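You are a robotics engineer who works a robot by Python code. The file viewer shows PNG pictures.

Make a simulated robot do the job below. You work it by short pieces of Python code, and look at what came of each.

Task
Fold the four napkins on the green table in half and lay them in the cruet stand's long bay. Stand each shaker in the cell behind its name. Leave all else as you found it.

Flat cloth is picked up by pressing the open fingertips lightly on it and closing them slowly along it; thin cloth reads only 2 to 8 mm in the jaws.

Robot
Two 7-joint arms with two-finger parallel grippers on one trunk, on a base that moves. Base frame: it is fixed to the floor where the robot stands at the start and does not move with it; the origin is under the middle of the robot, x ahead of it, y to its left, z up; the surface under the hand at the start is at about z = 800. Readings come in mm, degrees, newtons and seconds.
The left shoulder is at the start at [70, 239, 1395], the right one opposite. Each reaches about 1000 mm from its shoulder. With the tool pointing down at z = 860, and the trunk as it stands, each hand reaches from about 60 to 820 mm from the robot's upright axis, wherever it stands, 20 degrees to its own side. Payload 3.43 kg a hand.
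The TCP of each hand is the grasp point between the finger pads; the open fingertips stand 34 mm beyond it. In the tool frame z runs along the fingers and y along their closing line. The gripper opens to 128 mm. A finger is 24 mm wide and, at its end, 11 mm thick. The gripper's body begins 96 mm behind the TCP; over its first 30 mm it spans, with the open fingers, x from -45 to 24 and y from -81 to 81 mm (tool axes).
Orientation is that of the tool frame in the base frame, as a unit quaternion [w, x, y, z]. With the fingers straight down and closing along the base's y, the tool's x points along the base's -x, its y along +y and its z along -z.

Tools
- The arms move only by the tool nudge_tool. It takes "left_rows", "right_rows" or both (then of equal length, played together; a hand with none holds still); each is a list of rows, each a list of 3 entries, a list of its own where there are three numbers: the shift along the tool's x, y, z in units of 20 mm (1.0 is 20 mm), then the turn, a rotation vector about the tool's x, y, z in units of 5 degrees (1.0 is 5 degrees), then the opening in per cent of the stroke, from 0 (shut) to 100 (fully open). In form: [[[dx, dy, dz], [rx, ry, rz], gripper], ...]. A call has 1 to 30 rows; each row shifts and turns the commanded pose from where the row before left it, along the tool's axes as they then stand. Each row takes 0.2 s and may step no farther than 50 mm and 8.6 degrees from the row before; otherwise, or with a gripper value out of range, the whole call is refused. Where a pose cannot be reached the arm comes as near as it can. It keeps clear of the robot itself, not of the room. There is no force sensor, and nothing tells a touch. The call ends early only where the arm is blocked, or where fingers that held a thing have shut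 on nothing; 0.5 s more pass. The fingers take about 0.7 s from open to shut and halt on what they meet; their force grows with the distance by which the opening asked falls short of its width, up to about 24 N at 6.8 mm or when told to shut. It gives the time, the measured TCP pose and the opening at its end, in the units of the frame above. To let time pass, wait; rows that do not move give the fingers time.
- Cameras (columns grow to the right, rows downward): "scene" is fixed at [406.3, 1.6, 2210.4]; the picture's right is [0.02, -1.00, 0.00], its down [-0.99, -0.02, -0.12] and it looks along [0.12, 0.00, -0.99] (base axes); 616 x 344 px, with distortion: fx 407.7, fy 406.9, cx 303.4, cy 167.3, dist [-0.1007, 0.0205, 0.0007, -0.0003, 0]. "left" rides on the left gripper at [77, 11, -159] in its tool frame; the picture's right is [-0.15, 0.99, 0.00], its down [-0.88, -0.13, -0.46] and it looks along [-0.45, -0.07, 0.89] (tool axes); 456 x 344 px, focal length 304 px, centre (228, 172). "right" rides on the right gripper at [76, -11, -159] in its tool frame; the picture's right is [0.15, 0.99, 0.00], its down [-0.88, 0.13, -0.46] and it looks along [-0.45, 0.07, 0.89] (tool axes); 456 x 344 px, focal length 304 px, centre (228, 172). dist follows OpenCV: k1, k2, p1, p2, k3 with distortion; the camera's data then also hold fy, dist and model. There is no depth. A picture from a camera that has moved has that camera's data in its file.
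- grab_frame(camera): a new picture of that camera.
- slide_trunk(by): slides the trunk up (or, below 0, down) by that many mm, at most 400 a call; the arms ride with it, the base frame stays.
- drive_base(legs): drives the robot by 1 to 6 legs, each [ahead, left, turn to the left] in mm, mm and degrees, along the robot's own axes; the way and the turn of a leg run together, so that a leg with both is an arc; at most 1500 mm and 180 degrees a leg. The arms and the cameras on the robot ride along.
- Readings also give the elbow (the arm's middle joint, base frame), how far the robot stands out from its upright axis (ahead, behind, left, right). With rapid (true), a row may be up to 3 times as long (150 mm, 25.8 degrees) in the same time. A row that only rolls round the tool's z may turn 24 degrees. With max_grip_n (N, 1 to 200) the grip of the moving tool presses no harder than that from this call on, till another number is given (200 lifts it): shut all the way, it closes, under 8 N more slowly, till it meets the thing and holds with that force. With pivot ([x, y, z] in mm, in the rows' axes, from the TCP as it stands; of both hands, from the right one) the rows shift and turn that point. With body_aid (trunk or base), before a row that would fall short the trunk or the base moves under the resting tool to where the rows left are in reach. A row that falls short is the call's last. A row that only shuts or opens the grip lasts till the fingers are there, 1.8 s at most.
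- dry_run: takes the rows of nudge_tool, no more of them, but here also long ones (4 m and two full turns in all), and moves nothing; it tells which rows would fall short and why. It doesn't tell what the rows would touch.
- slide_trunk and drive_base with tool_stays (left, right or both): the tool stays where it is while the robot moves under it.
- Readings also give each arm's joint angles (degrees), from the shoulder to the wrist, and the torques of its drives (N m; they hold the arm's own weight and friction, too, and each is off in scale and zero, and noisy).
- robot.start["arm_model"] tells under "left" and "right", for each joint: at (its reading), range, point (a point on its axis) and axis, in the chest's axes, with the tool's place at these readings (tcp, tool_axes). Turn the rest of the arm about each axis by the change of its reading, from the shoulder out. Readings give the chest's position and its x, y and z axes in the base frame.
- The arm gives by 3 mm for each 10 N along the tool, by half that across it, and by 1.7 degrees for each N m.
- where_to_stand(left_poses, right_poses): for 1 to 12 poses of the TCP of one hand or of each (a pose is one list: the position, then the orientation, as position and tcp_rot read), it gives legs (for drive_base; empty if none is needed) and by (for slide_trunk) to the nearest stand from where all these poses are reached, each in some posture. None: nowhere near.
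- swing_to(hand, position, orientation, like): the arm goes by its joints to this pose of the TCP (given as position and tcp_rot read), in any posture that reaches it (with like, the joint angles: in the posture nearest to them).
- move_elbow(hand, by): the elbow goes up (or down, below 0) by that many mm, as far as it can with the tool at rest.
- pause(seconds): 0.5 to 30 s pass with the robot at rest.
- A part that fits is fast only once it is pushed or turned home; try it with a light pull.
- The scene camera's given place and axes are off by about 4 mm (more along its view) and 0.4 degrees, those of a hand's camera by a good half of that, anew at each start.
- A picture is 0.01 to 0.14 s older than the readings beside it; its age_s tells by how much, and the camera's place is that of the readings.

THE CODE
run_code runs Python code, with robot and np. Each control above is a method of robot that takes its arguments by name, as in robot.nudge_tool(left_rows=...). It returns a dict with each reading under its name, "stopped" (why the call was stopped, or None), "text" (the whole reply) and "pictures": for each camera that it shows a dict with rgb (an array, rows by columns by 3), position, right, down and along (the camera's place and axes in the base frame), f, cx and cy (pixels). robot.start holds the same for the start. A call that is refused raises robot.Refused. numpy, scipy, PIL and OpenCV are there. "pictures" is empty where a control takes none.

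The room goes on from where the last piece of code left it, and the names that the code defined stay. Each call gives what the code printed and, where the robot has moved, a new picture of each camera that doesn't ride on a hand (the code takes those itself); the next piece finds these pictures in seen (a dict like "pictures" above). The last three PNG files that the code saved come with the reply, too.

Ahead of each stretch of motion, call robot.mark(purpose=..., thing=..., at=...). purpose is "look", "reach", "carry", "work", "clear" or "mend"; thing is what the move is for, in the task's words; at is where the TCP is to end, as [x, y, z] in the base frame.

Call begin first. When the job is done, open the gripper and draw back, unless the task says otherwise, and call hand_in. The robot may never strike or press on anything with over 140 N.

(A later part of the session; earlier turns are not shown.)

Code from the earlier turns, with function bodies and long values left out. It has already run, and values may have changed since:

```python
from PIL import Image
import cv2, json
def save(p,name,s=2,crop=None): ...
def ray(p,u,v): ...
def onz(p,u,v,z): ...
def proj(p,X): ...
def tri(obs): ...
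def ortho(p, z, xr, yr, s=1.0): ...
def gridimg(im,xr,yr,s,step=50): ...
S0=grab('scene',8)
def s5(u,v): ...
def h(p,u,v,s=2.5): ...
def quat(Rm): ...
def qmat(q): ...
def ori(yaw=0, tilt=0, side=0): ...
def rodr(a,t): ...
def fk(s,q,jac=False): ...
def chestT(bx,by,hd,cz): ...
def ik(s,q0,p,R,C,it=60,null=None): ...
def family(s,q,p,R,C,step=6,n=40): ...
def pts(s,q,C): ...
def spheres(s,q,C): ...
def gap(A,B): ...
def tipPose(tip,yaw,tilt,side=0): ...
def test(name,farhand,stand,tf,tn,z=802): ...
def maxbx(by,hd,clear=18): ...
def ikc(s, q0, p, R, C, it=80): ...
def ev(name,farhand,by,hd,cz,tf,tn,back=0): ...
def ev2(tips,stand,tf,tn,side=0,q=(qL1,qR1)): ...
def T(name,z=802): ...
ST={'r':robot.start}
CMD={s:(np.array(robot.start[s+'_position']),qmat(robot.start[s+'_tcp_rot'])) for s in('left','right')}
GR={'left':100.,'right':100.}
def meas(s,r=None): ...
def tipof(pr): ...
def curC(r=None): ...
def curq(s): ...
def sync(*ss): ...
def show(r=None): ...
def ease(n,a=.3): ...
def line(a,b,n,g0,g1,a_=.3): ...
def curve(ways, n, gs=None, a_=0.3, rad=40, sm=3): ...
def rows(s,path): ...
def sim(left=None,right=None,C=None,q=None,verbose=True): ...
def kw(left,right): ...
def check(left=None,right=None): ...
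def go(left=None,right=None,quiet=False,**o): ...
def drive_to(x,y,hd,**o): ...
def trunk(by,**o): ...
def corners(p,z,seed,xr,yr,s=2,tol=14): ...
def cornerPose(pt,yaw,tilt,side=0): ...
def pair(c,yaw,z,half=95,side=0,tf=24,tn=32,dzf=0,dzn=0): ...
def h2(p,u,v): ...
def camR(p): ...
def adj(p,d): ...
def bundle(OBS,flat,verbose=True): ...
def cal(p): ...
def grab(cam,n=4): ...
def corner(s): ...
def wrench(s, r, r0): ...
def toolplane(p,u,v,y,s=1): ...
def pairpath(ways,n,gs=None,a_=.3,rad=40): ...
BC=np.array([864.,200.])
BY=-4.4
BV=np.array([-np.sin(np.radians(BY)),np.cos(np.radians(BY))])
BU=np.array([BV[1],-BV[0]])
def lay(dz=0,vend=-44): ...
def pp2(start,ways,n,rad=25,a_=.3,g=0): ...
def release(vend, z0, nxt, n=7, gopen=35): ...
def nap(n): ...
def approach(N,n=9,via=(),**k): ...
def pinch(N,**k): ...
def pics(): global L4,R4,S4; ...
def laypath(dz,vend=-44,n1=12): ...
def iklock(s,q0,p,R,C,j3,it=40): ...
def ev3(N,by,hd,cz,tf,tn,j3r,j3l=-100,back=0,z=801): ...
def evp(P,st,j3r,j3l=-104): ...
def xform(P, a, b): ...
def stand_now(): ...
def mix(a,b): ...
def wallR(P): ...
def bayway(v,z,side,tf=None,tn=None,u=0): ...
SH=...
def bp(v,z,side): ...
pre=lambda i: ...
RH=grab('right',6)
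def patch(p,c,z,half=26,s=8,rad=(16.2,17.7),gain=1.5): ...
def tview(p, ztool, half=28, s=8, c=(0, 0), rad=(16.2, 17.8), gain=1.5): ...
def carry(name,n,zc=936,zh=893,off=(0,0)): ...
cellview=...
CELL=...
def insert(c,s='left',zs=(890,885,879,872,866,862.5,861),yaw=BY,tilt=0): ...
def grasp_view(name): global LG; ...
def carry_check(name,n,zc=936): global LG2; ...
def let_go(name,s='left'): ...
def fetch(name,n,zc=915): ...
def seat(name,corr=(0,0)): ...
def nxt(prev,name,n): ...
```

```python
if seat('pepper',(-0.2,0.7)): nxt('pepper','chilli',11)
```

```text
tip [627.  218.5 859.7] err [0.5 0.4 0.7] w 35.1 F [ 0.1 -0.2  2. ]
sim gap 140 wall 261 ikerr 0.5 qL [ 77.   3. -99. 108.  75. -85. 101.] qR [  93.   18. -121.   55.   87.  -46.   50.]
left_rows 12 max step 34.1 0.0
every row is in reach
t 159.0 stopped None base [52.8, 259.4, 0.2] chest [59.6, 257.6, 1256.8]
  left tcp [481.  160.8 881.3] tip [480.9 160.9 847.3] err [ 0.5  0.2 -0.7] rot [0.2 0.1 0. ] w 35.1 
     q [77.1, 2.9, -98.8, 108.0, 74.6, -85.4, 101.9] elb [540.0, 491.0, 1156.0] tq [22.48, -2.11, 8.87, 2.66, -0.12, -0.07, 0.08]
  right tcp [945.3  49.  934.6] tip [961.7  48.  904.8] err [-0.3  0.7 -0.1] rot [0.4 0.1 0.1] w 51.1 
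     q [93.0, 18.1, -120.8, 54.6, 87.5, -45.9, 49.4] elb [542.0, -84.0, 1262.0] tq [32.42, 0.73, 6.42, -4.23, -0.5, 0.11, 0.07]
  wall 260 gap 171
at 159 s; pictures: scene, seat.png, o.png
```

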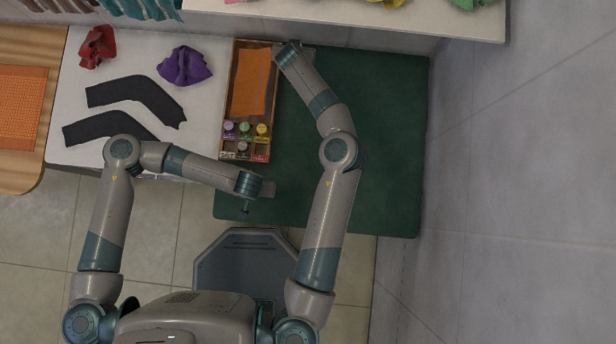

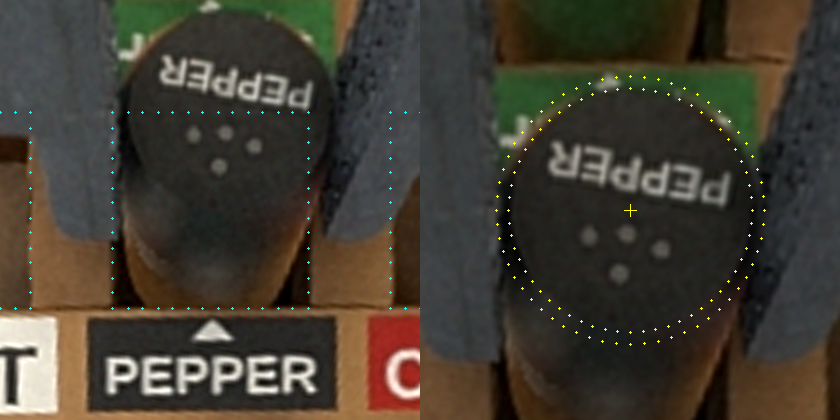

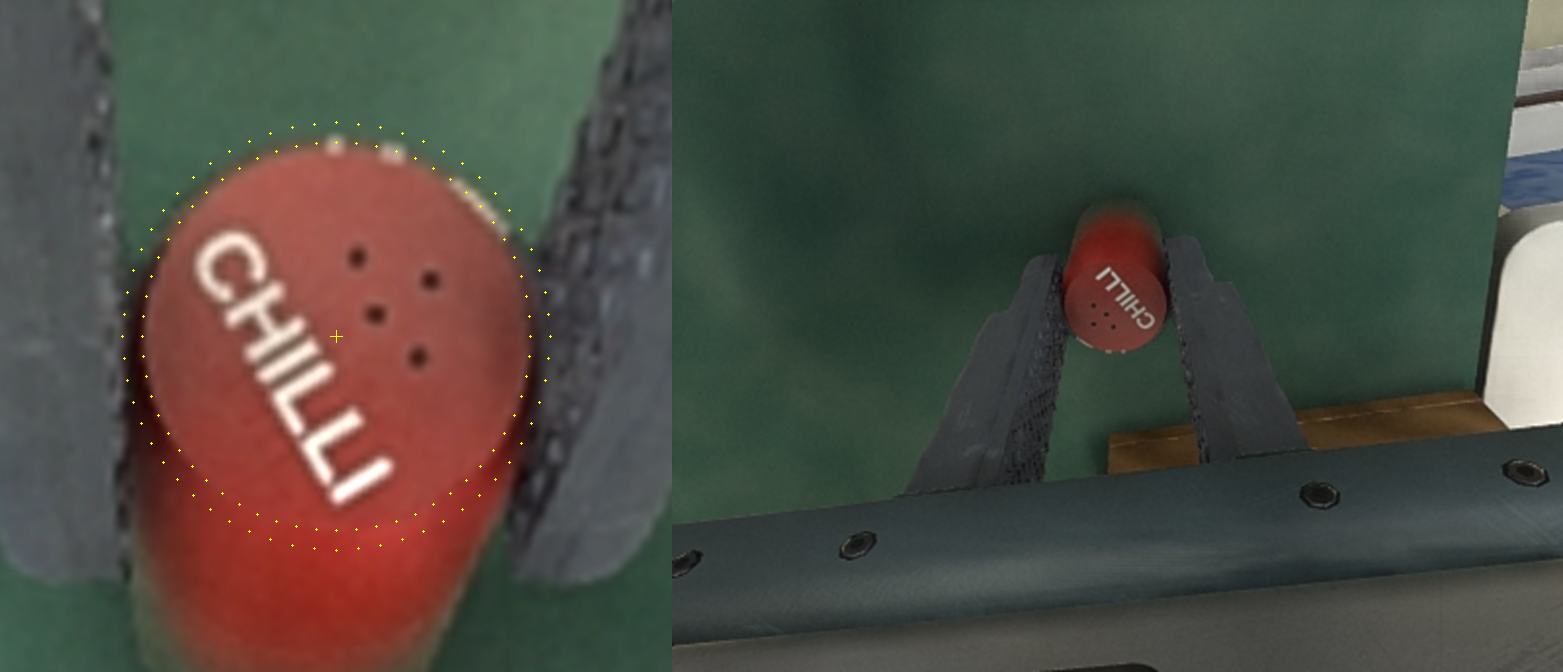

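```python
OFF=np.array([-.5,-.6])
carry_check('chilli',10,zc=908)
```

```text
sim gap 106 wall 260 ikerr 0.4 qL [ 82.   3. -94.  86.  82. -85.  78.] qR [  93.   18. -121.   55.   88.  -46.   49.]
left_rows 10 max step 29.0 0.0
every row is in reach
bottom-cell [-0.2  0.6] z 844.6 w 35.1
at 162 s; pictures: scene, o.png
```

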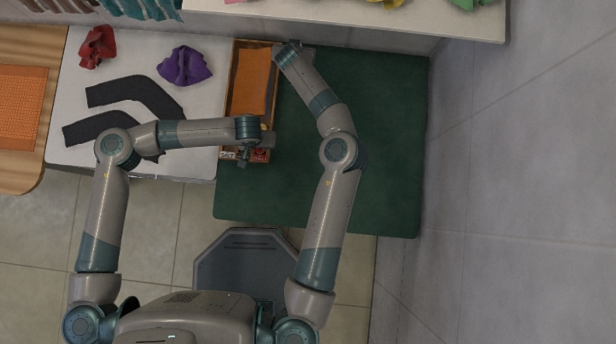

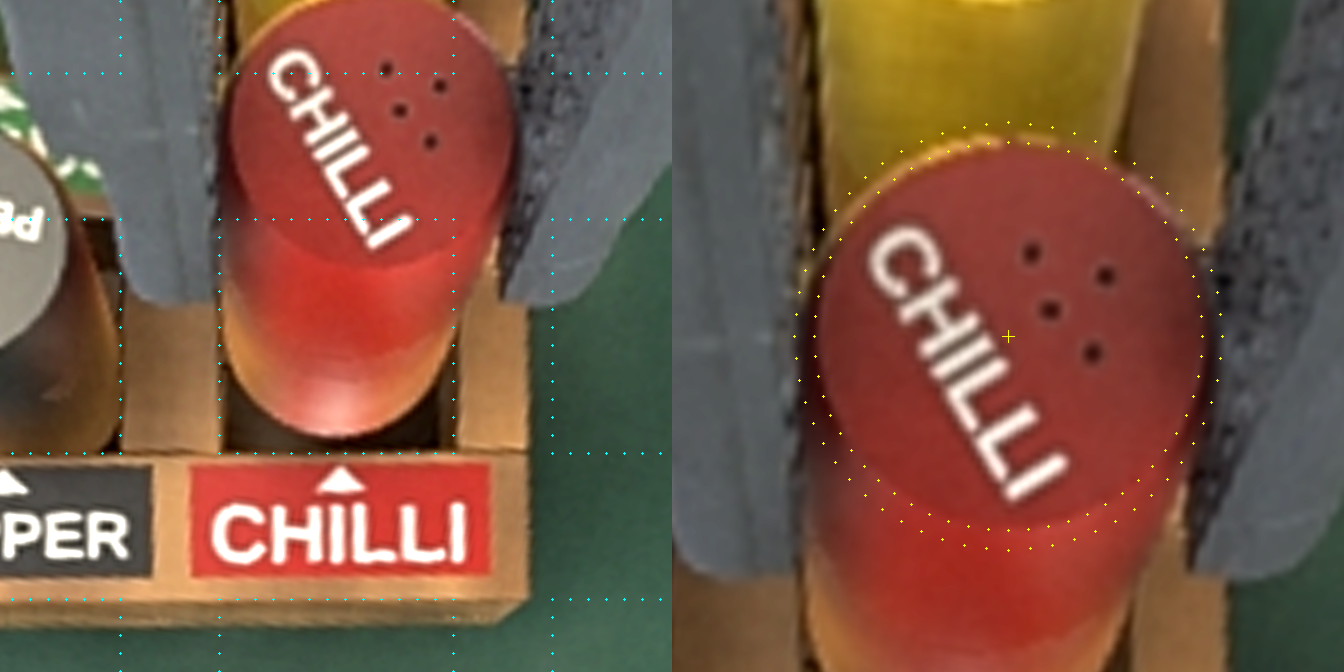

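```python
if seat('chilli',(0,-0.9)):
    let_go('chilli')
    a=tipof(CMD['left'])
    pl=curve([CMD['left'],tipPose([*a[:2],935],BY,0),tipPose([590,500,975],BY,0)],13,[32.3,32.3,100],rad=25)
    GS=tipPose([*(SH['salt']+3*BU+[0,.6]),849],BY,31)
    pr=[(*CMD['right'],GR['right'])]*6+line(CMD['right'],GS,7,41,41)
    if check(pl,pr):
        robot.mark(purpose='reach',thing='salt shaker',at=GS[0].round().tolist())
        go(pl,pr); RG=grab('right',4)
        Image.fromarray(np.hstack([patch(RG,SH['salt'],871.5,s=12,half=28),cv2.resize(RG['rgb'],(891,672),interpolation=cv2.INTER_CUBIC)])).save('o.png')
```

```text
tip [623.7 162.2 859.3] err [0.8 0.6 0.3] w 35.1 F [1.2 0.  1.8]
sim gap 102 wall 267 ikerr 0.5 qL [ 88.  49. -90. 116.  89. -90.  63.] qR [  84.   12. -119.   38.   89.  -42.   41.]
left_rows 13 max step 41.7 0.0
right_rows 13 max step 11.4 0.4
every row is in reach
t 167.9 stopped None base [52.8, 259.4, 0.2] chest [59.5, 259.6, 1255.9]
  left tcp [ 590.8  500.8 1008.3] tip [590.8 500.9 974.3] err [ 0.8  0.8 -0.7] rot [ 0.1 -0.  -0.2] w 128.0 
     q [88.9, 48.5, -90.0, 116.9, 88.6, -89.6, 63.5] elb [429.0, 800.0, 1250.0] tq [20.94, -1.44, 9.01, 0.54, -0.29, -0.02, 0.12]
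  right tcp [970.6  49.5 877.5] tip [987.9  48.2 848.3] err [ 0.8  1.7 -0.6] rot [0.  0.2 0.1] w 51.1 
     q [84.8, 13.1, -118.1, 40.3, 88.0, -41.9, 42.2] elb [546.0, -47.0, 1203.0] tq [32.34, 0.36, 5.09, -4.74, -0.46, 0.23, 0.02]
  wall 300 gap 363
at 168 s; pictures: scene, seat.png, o.png
```

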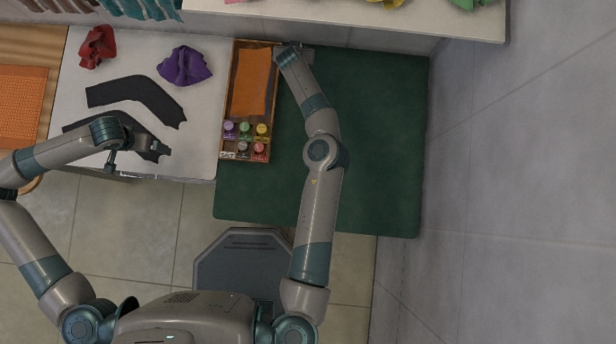

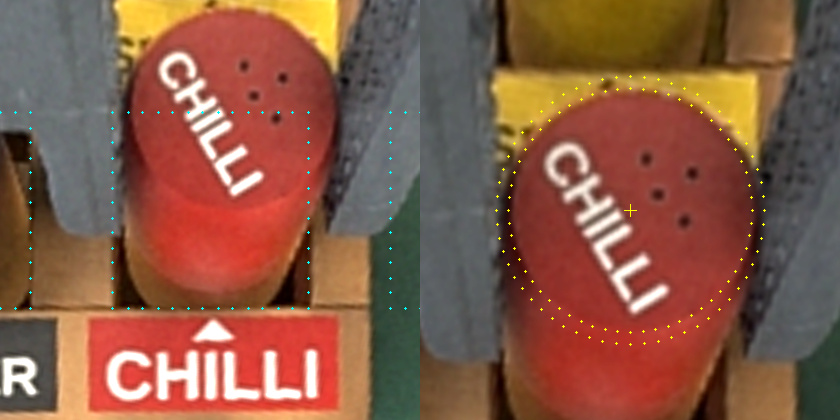

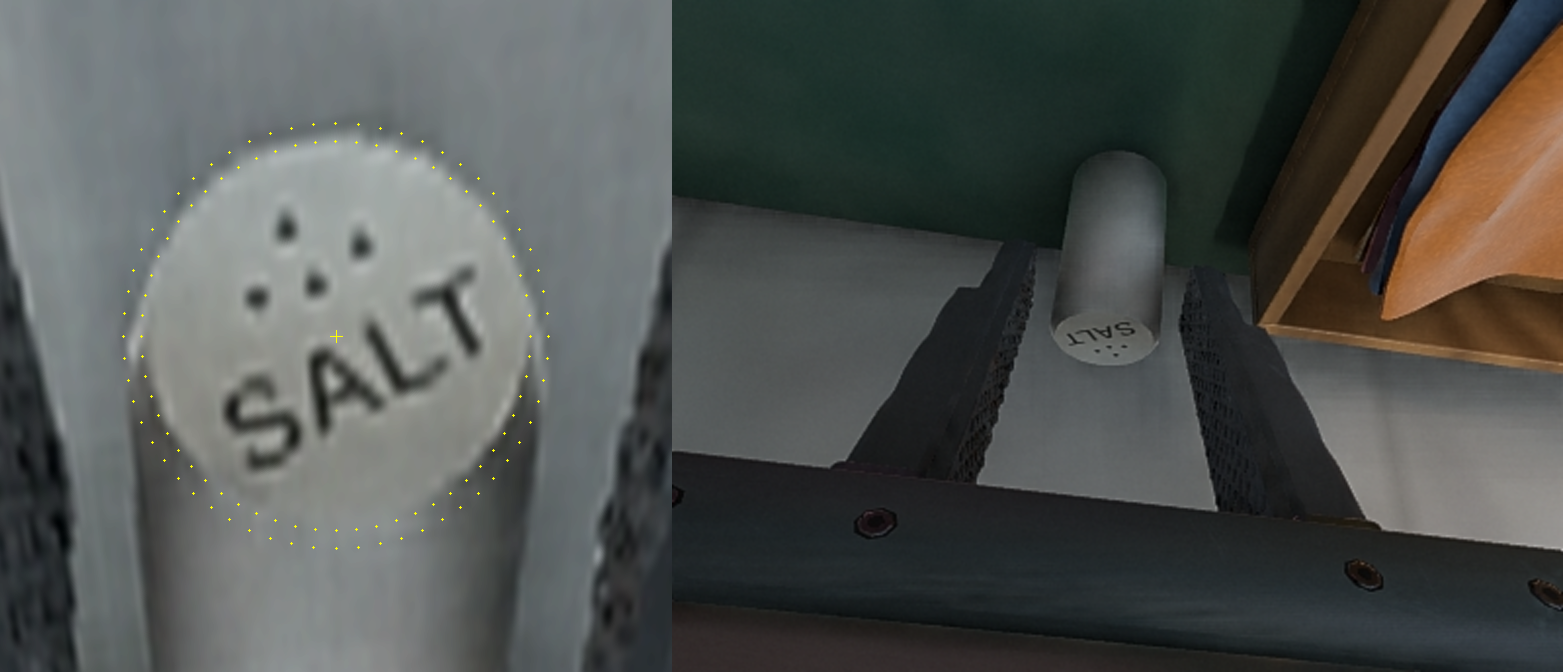

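```python
go(right=[(*GS,0)],max_grip_n=12,quiet=True); RG=grab('right',6); print(ST['r']['right_gripper_width'],tipof(meas('right')))
tipG=tipof(meas('right')); im1=patch(RG,SH['salt'],871.5,s=10,half=28); im1b=patch(RG,SH['salt'],800.5,s=10,half=28,rad=(17,18),gain=2.5)
Image.fromarray(np.hstack([im1,im1b])).save('o1.png')
cS=CELL['salt']+3.5*BU+[-.5,-1.2]; a=tipof(CMD['right'])
pr=curve([CMD['right'],tipPose([a[0]-4,a[1],950],BY,31),tipPose([*cS,956],BY,31),tipPose([*cS,892],BY,31)],19,[0]*4,rad=22)
print([tipof(x).round().tolist() for x in pr])
if check(None,pr) and abs(ST['r']['right_gripper_width']-35.3)<1.5:
    robot.mark(purpose='carry',thing='salt shaker',at=tipPose([*cS,861],BY,31)[0].round().tolist())
    go(right=pr); RG2=grab('right',6)
    print('shift of tip',(tipof(meas('right'))-tipG).round(1))
    Image.fromarray(np.hstack([cellview(RG2,CELL['salt']-1.5*BV,half=56,s=6),cv2.resize(RG2['rgb'],(891,672),interpolation=cv2.INTER_CUBIC)])).save('o.png')
```

```text
35.1 [987.84348471  47.62960068 848.18826359]
[[987.0, 46.0, 857.0], [986.0, 46.0, 872.0], [985.0, 46.0, 895.0], [984.0, 46.0, 924.0], [973.0, 53.0, 948.0], [941.0, 74.0, 951.0], [908.0, 95.0, 951.0], [875.0, 117.0, 952.0], [841.0, 139.0, 952.0], [808.0, 160.0, 953.0], [775.0, 182.0, 954.0], [741.0, 204.0, 954.0], [708.0, 225.0, 955.0], [674.0, 247.0, 955.0], [646.0, 266.0, 954.0], [635.0, 273.0, 937.0], [635.0, 273.0, 916.0], [635.0, 273.0, 900.0], [635.0, 273.0, 892.0]]
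sim gap 62 wall 247 ikerr 0.5 qL [ 89.  48. -90. 117.  89. -90.  64.] qR [ 100.    5. -124.  115.   56.  -71.  126.]
right_rows 19 max step 39.8 0.0
every row is in reach
t 174.2 stopped None base [52.8, 259.4, 0.2] chest [58.8, 260.4, 1256.3]
  left tcp [ 590.7  501.1 1008.2] tip [590.7 501.2 974.2] err [ 0.7  1.1 -0.8] rot [ 0.1 -0.  -0.2] w 128.0 
     q [88.9, 48.4, -90.0, 116.7, 88.6, -89.6, 63.5] elb [429.0, 799.0, 1250.0] tq [20.8, -0.75, 8.86, 0.67, -0.28, 0.02, 0.07]
  right tcp [617.8 275.4 920.8] tip [635.1 274.  891.6] err [ 0.3  1.3 -0.3] rot [-0.1  0.2  0.1] w 35.1 
     q [98.5, 6.5, -121.6, 115.3, 54.7, -74.1, 124.7] elb [552.0, 1.0, 1303.0] tq [24.22, 1.66, 7.75, -1.17, -0.9, -0.5, 0.02]
  wall 339 gap 87
shift of tip [-352.7  226.4   43.4]
at 174 s; pictures: scene, o1.png, o.png
```

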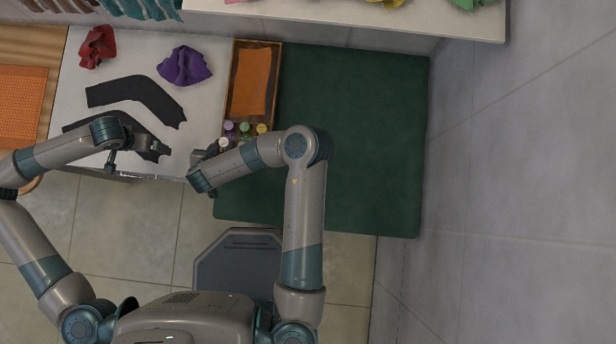

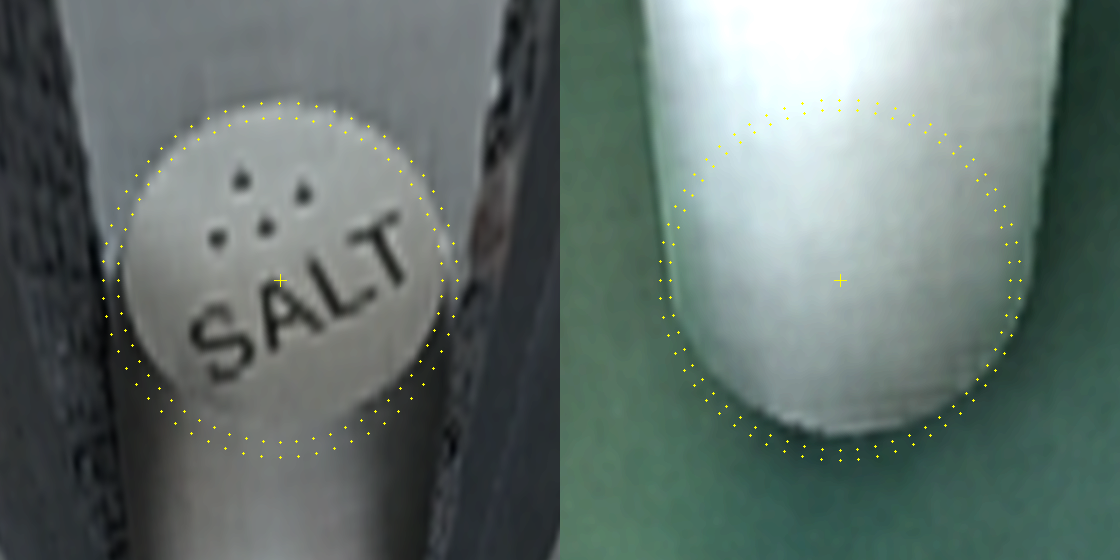

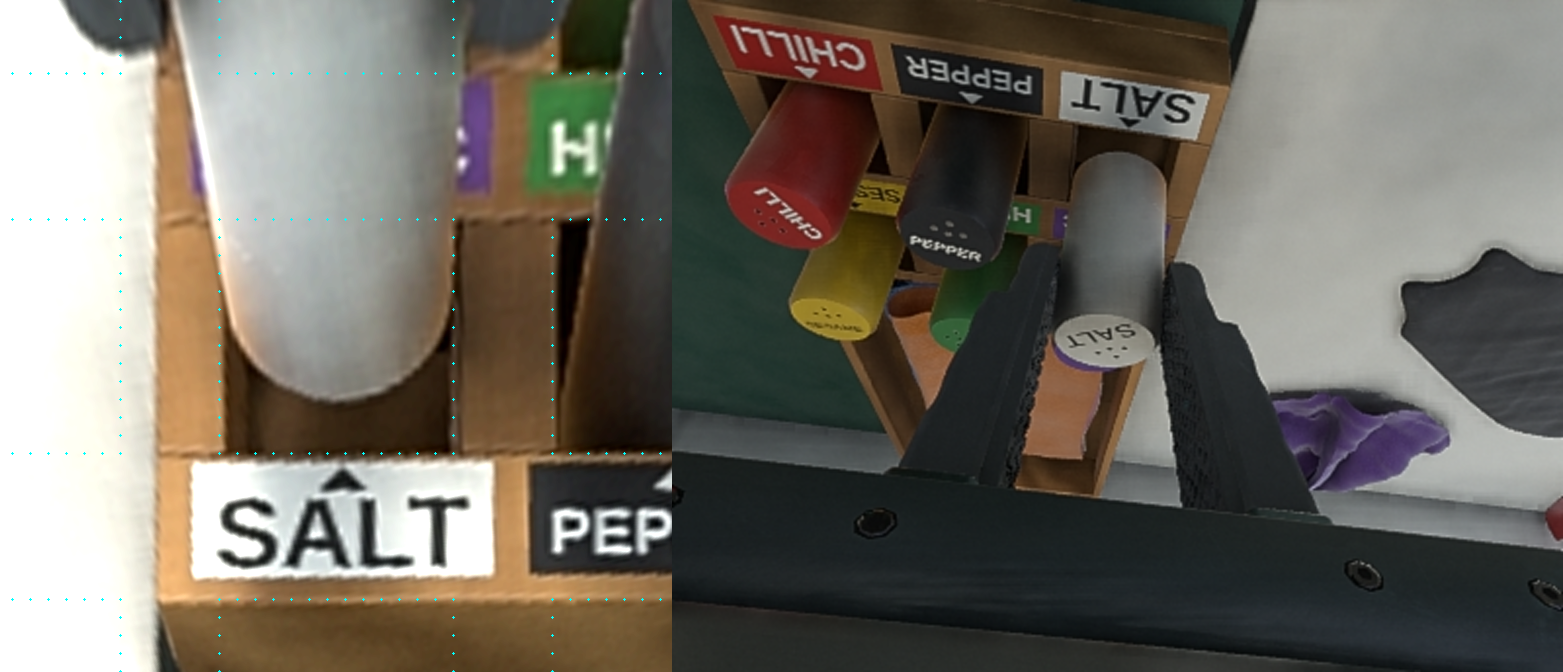

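```python
ims=[patch(RG2,np.array(c),z,s=10,half=24,gain=2) for c,z in (((633.0,271.9),914.9),((627.2,216.5),883.5),((623.9,160.2),883.3))]
Image.fromarray(np.hstack(ims)).save('o.png')
```

```text
at 174 s; pictures: o.png
```

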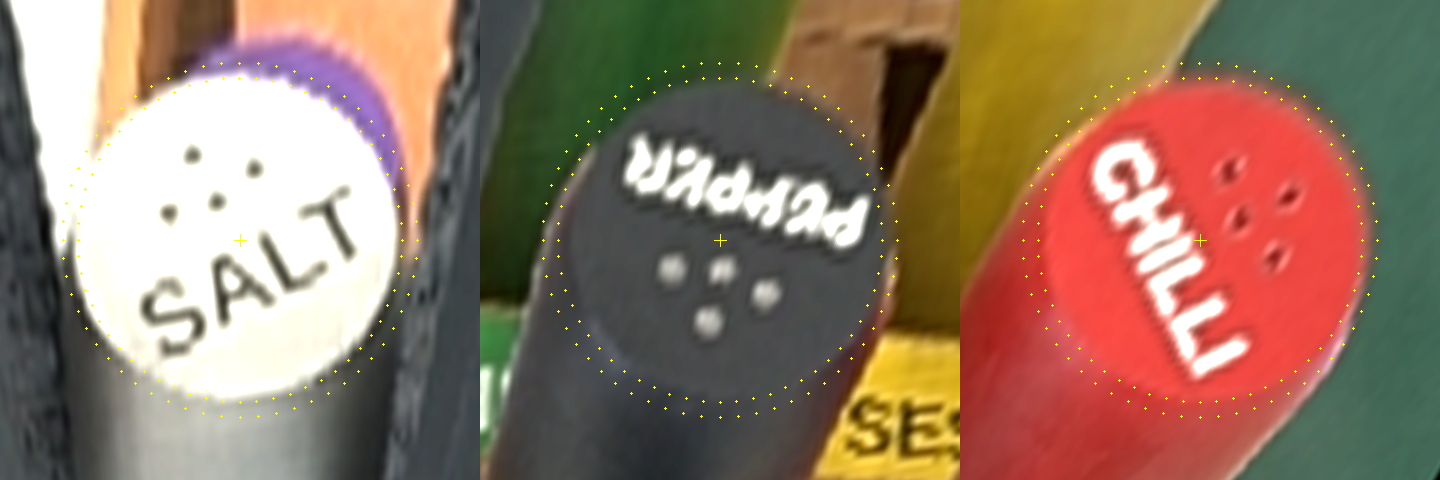

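```python
cS2=cS+[-1.2,-.5]
r=insert(cS2,'right',zs=(891,889,885,879,872,866,862,860,859.4),tilt=31)
RG3=grab('right',4); save(RG3,'r.png',2.5)
```

```text
tip [634.  273.4 859.9] err [0.3 1.2 0.6] w 35.1 F [ 0.  -1.8  3.2]
at 176 s; pictures: scene, r.png
```

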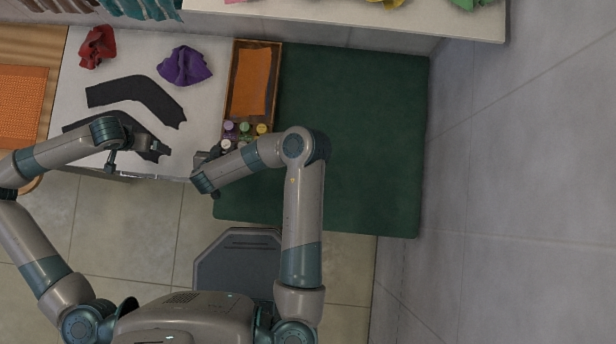

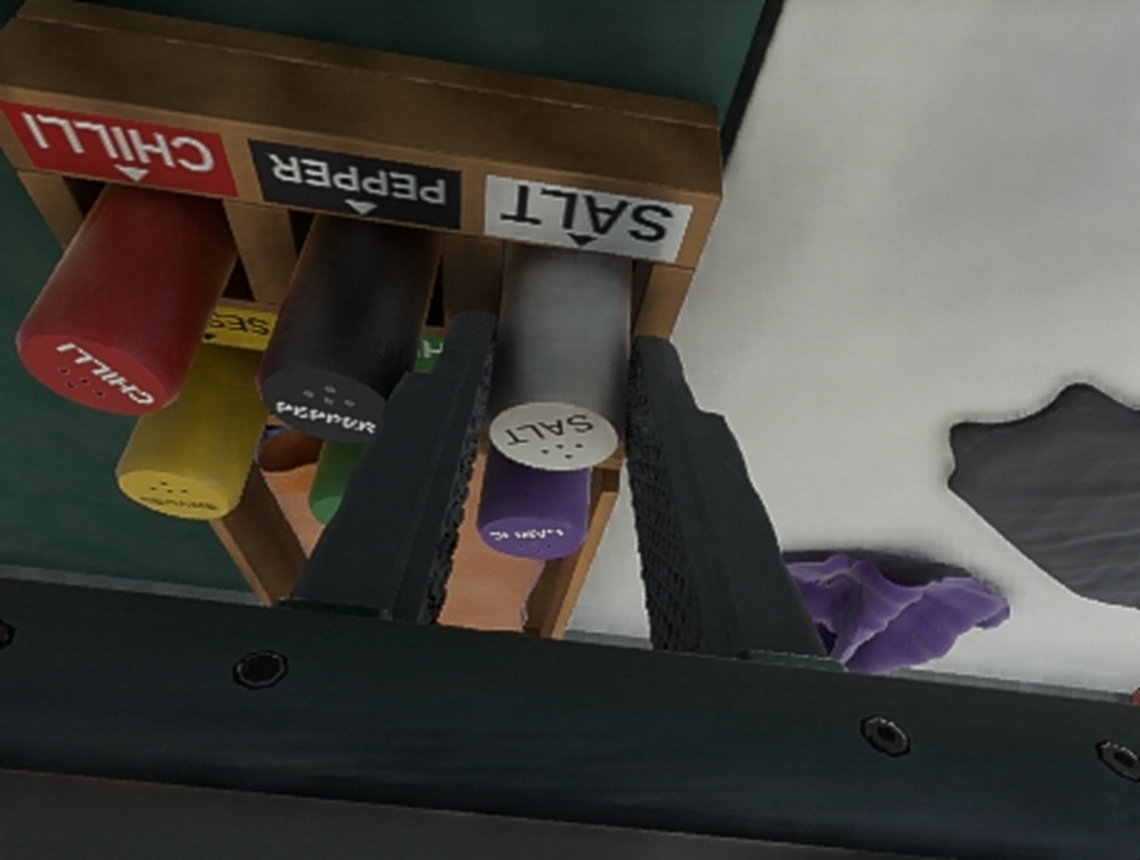

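```python
let_go('salt','right'); a=tipof(CMD['right'])
pr=curve([CMD['right'],tipPose([a[0]-6,a[1],935],BY,31),tipPose([735,55,965],12,27)],12,[32.3,32.3,100],rad=22)
print([tipof(x).round().tolist()+[round(x[2])] for x in pr])
if check(None,pr):
    robot.mark(purpose='clear',thing='salt shaker',at=pr[-1][0].round().tolist())
    go(right=pr,max_grip_n=200); RE=grab('right',6); SE=grab('scene',8); LE=grab('left',6)
    save(RE,'r.png',3); save(SE,'s.png',8,(205,25,315,175)); save(LE,'l.png',2)
```

```text
[[633.0, 272.0, 869.0, 32], [632.0, 272.0, 887.0, 32], [629.0, 272.0, 916.0, 32], [635.0, 258.0, 936.0, 37], [650.0, 227.0, 941.0, 46], [665.0, 197.0, 945.0, 56], [680.0, 166.0, 950.0, 65], [696.0, 135.0, 954.0, 75], [711.0, 105.0, 958.0, 85], [723.0, 79.0, 962.0, 92], [731.0, 63.0, 964.0, 98], [735.0, 55.0, 965.0, 100]]
sim gap 75 wall 120 ikerr 0.4 qL [ 89.  48. -90. 117.  89. -90.  63.] qR [ 112.   38. -131.  111.   69.  -46.   71.]
right_rows 12 max step 35.3 2.4
every row is in reach
t 180.2 stopped None base [52.8, 259.4, 0.2] chest [58.7, 258.9, 1256.5]
  left tcp [ 590.7  500.2 1008.4] tip [590.7 500.3 974.4] err [ 0.7  0.2 -0.6] rot [ 0.1 -0.  -0.2] w 128.0 
     q [88.8, 48.4, -90.1, 116.7, 88.6, -89.5, 63.4] elb [429.0, 799.0, 1250.0] tq [21.06, -1.19, 8.66, 0.79, -0.25, 0.06, 0.04]
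  right tcp [720.2  53.2 994.9] tip [735.3  56.5 964.6] err [ 0.3  1.4 -0.4] rot [ 0.2  0.  -0. ] w 128.0 
     q [108.6, 40.6, -124.3, 111.9, 67.4, -51.4, 69.5] elb [457.0, -236.0, 1349.0] tq [23.24, -2.59, 8.77, -3.06, -0.59, -0.11, 0.08]
  wall 103 gap 292
at 180 s; pictures: scene, r.png, s.png, l.png
```

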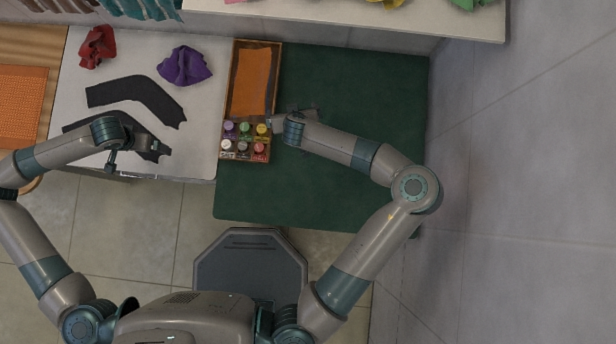

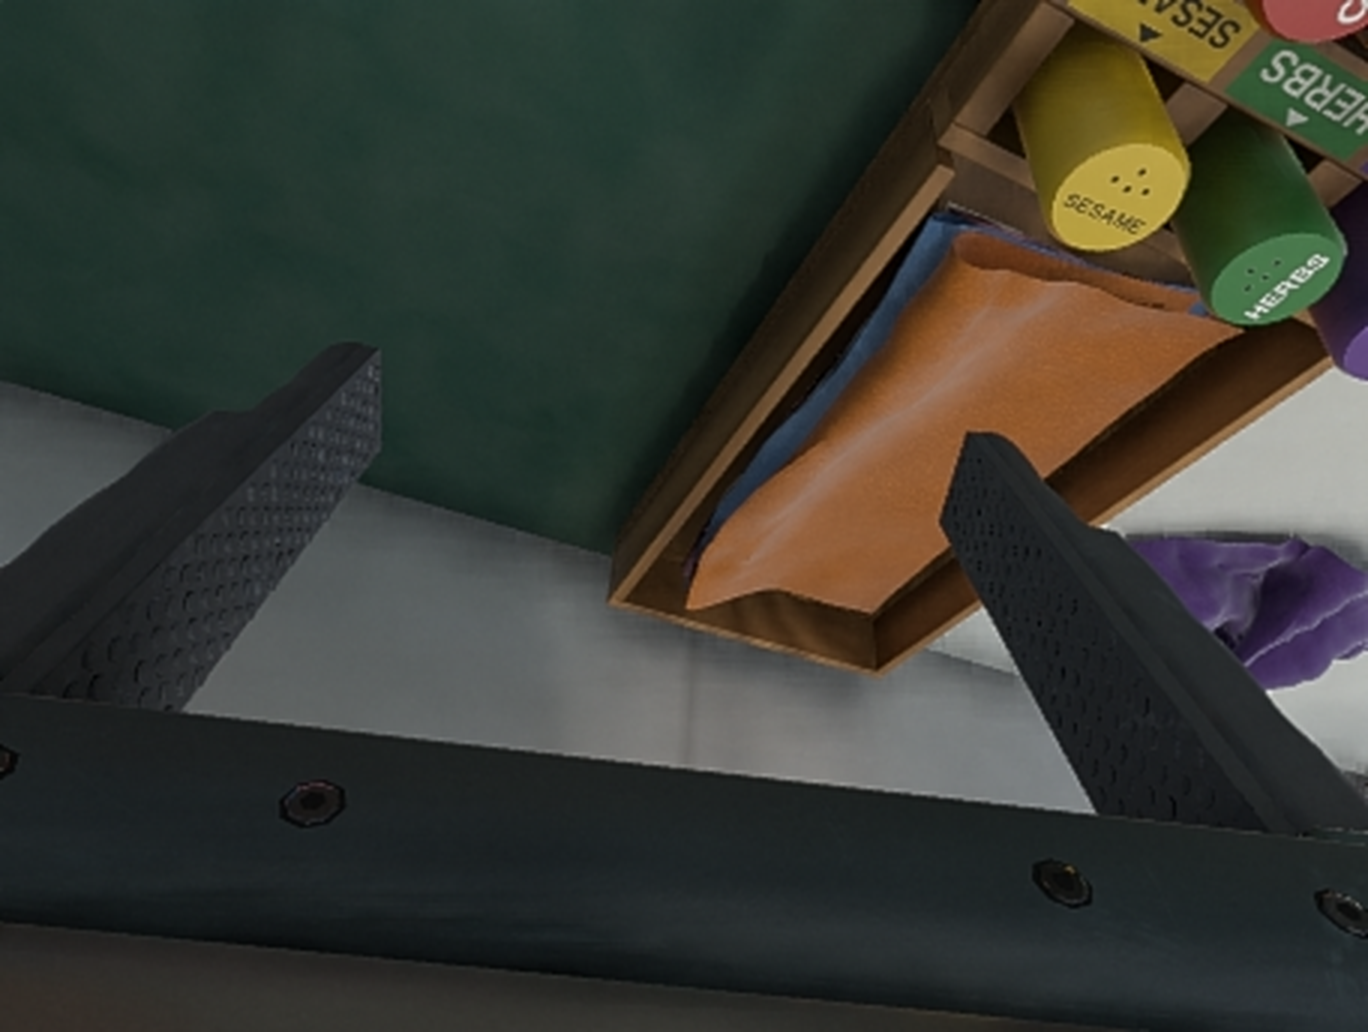

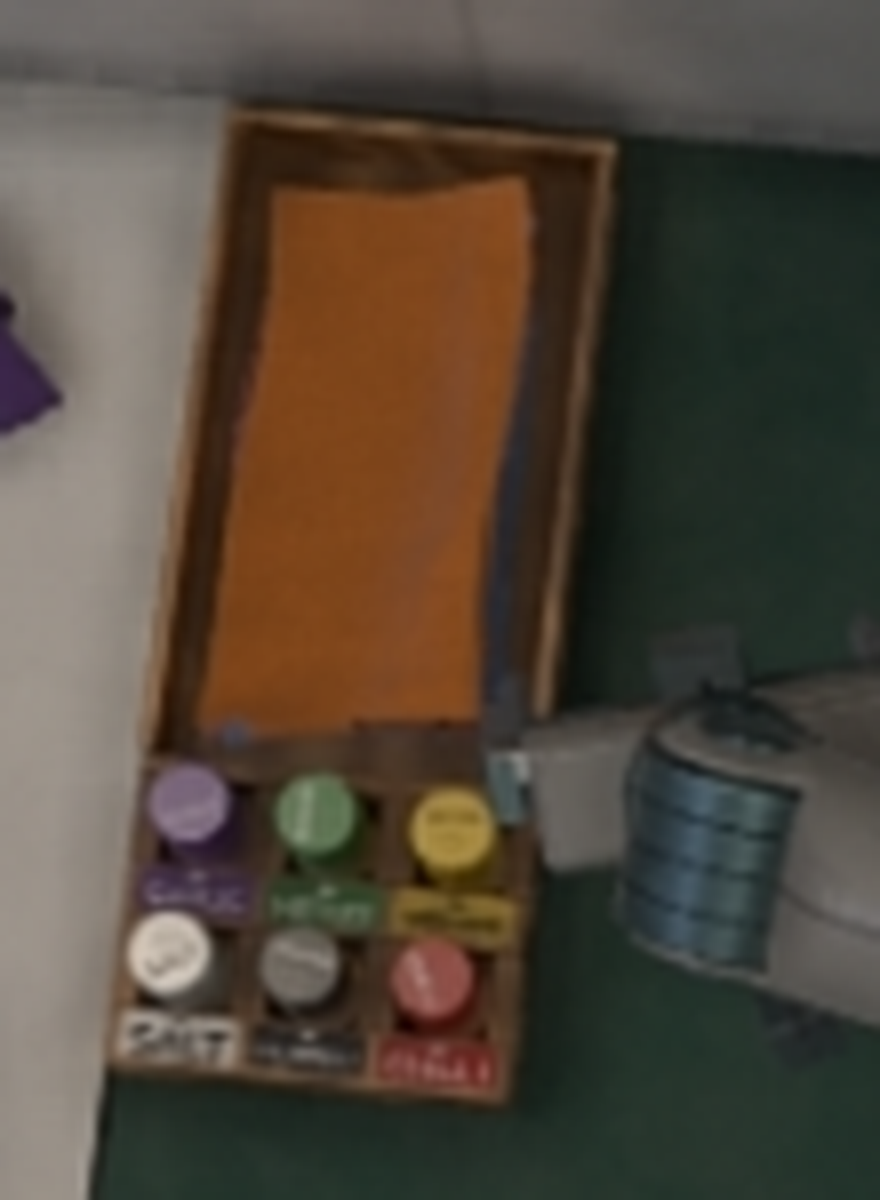

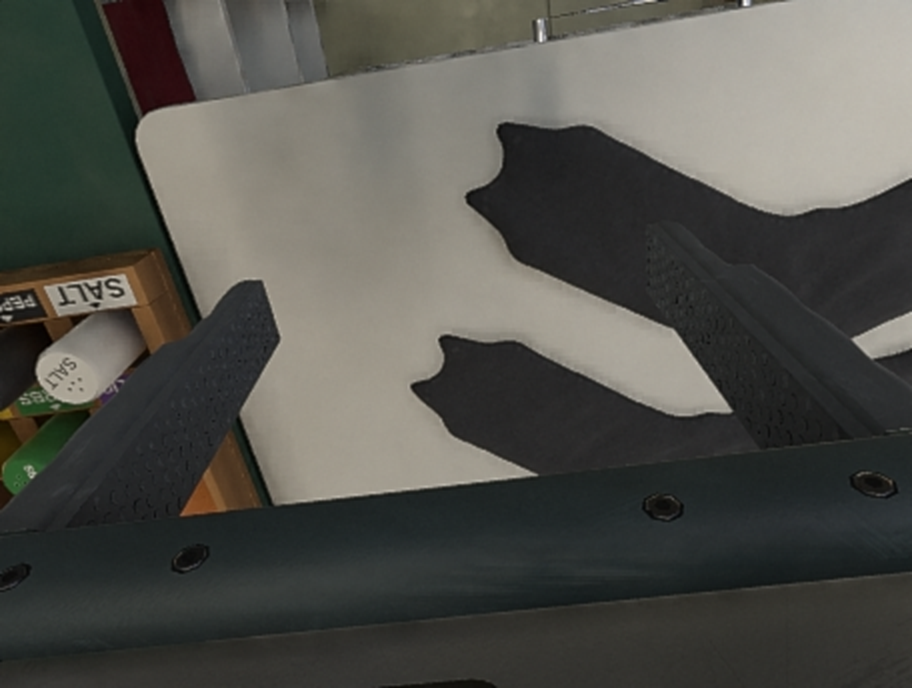

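```python
def se(u,v): return (cal(SE),205+(u+.5)/8-.5,25+(v+.5)/8-.5)
def inbay(t):
    X=t[0]; return 'u %.0f v %.0f z %.0f'%((X[:2]-BC)@BU,(X[:2]-BC)@BV,X[2]),t[1]
print('far crease',inbay(tri([h(cal(RE),689,609,3),(cal(RH),338.2,126.6),se(526,178)])))
print('far free',inbay(tri([h(cal(RE),872,612,3),se(272,188)])))
print('near free',inbay(tri([h(cal(RE),1243,331,3),se(197,729)])))
print('near crease',inbay(tri([h(cal(RE),957,256,3),se(480,719)])))
print('wall top',inbay(tri([h(cal(RE),609,602,3),se(617,142)])))
a=S0['rgb'];b=SE['rgb']
Image.fromarray(np.vstack([cv2.resize(x[:250,:460],None,fx=2.5,fy=2.5,interpolation=cv2.INTER_CUBIC) for x in(a,b)])).save('o.png')
for nm,(u0,v0,u1,v1) in dict(standfar=(228,35,286,46),purple=(155,42,215,90),red=(75,22,122,72),sock=(84,72,190,112)).items():
    g=lambda x:cv2.cvtColor(x[v0:v1,u0:u1],cv2.COLOR_RGB2GRAY).astype(np.float32)
    print(nm,np.round(cv2.phaseCorrelate(g(a),g(b))[0],2))
```

```text
far crease ('u 128 v -49 z 851', [1.0, 0.3, 1.2])
far free ('u 126 v 68 z 819', [0.1, 0.1])
near free ('u -127 v 67 z 824', [1.2, 1.2])
near crease ('u -115 v -58 z 840', [0.2, 0.2])
wall top ('u 152 v -87 z 846', [0.9, 0.9])
standfar [0.03 0.01]
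purple [-0.02  0.02]
red [ 0.   -0.01]
sock [ 0.03 -0.  ]
at 180 s; pictures: o.png
```

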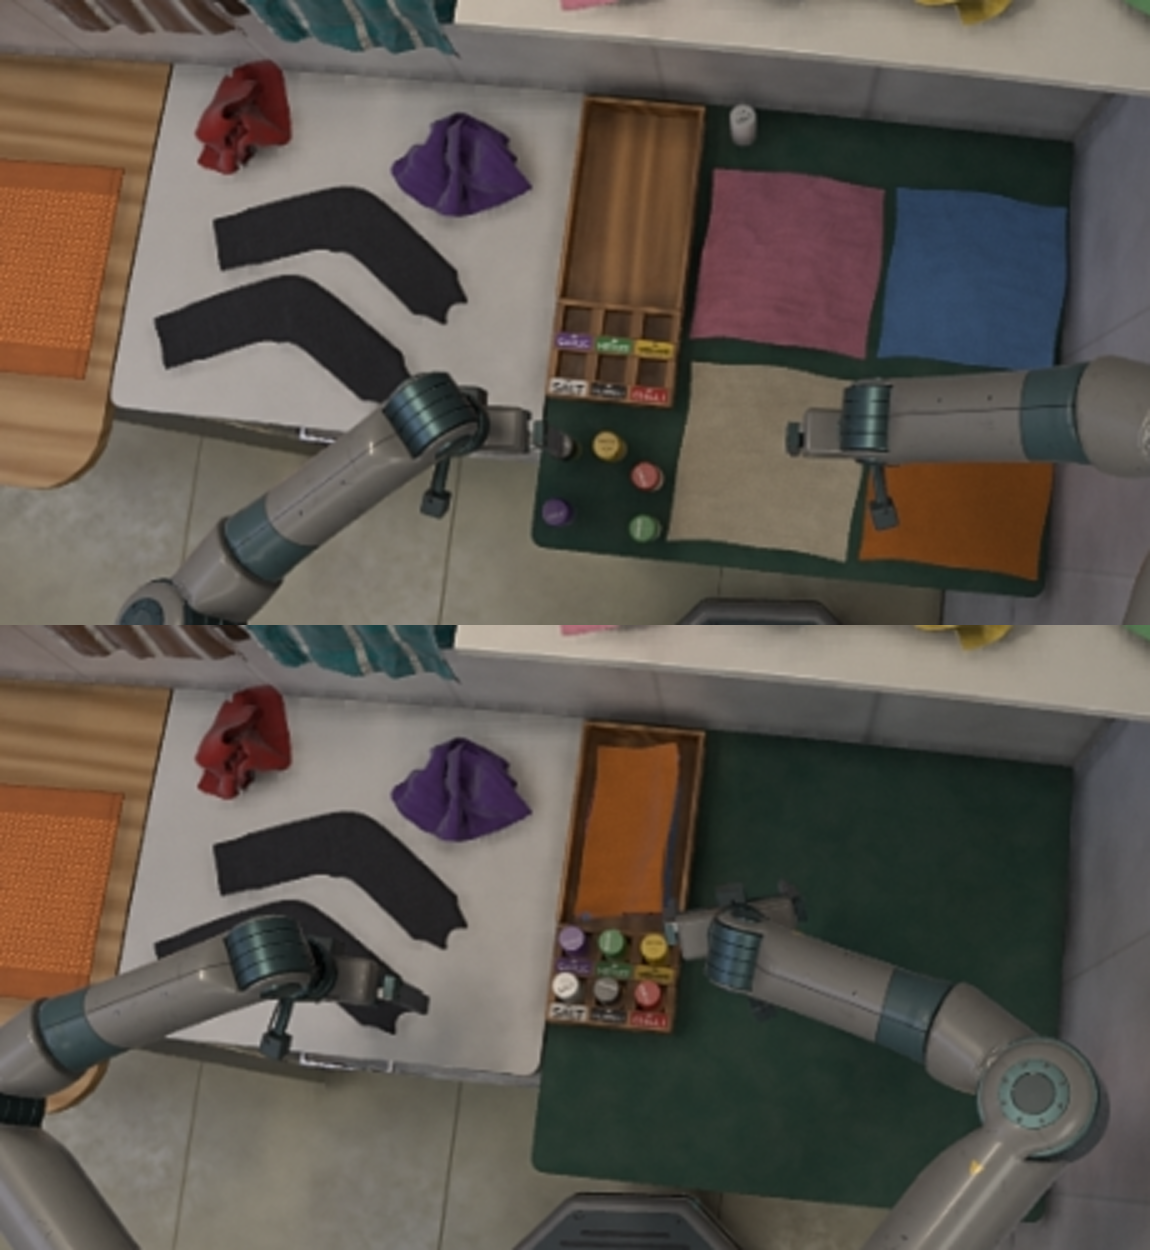

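Request:
hand_in()

```text
Handed in.
```

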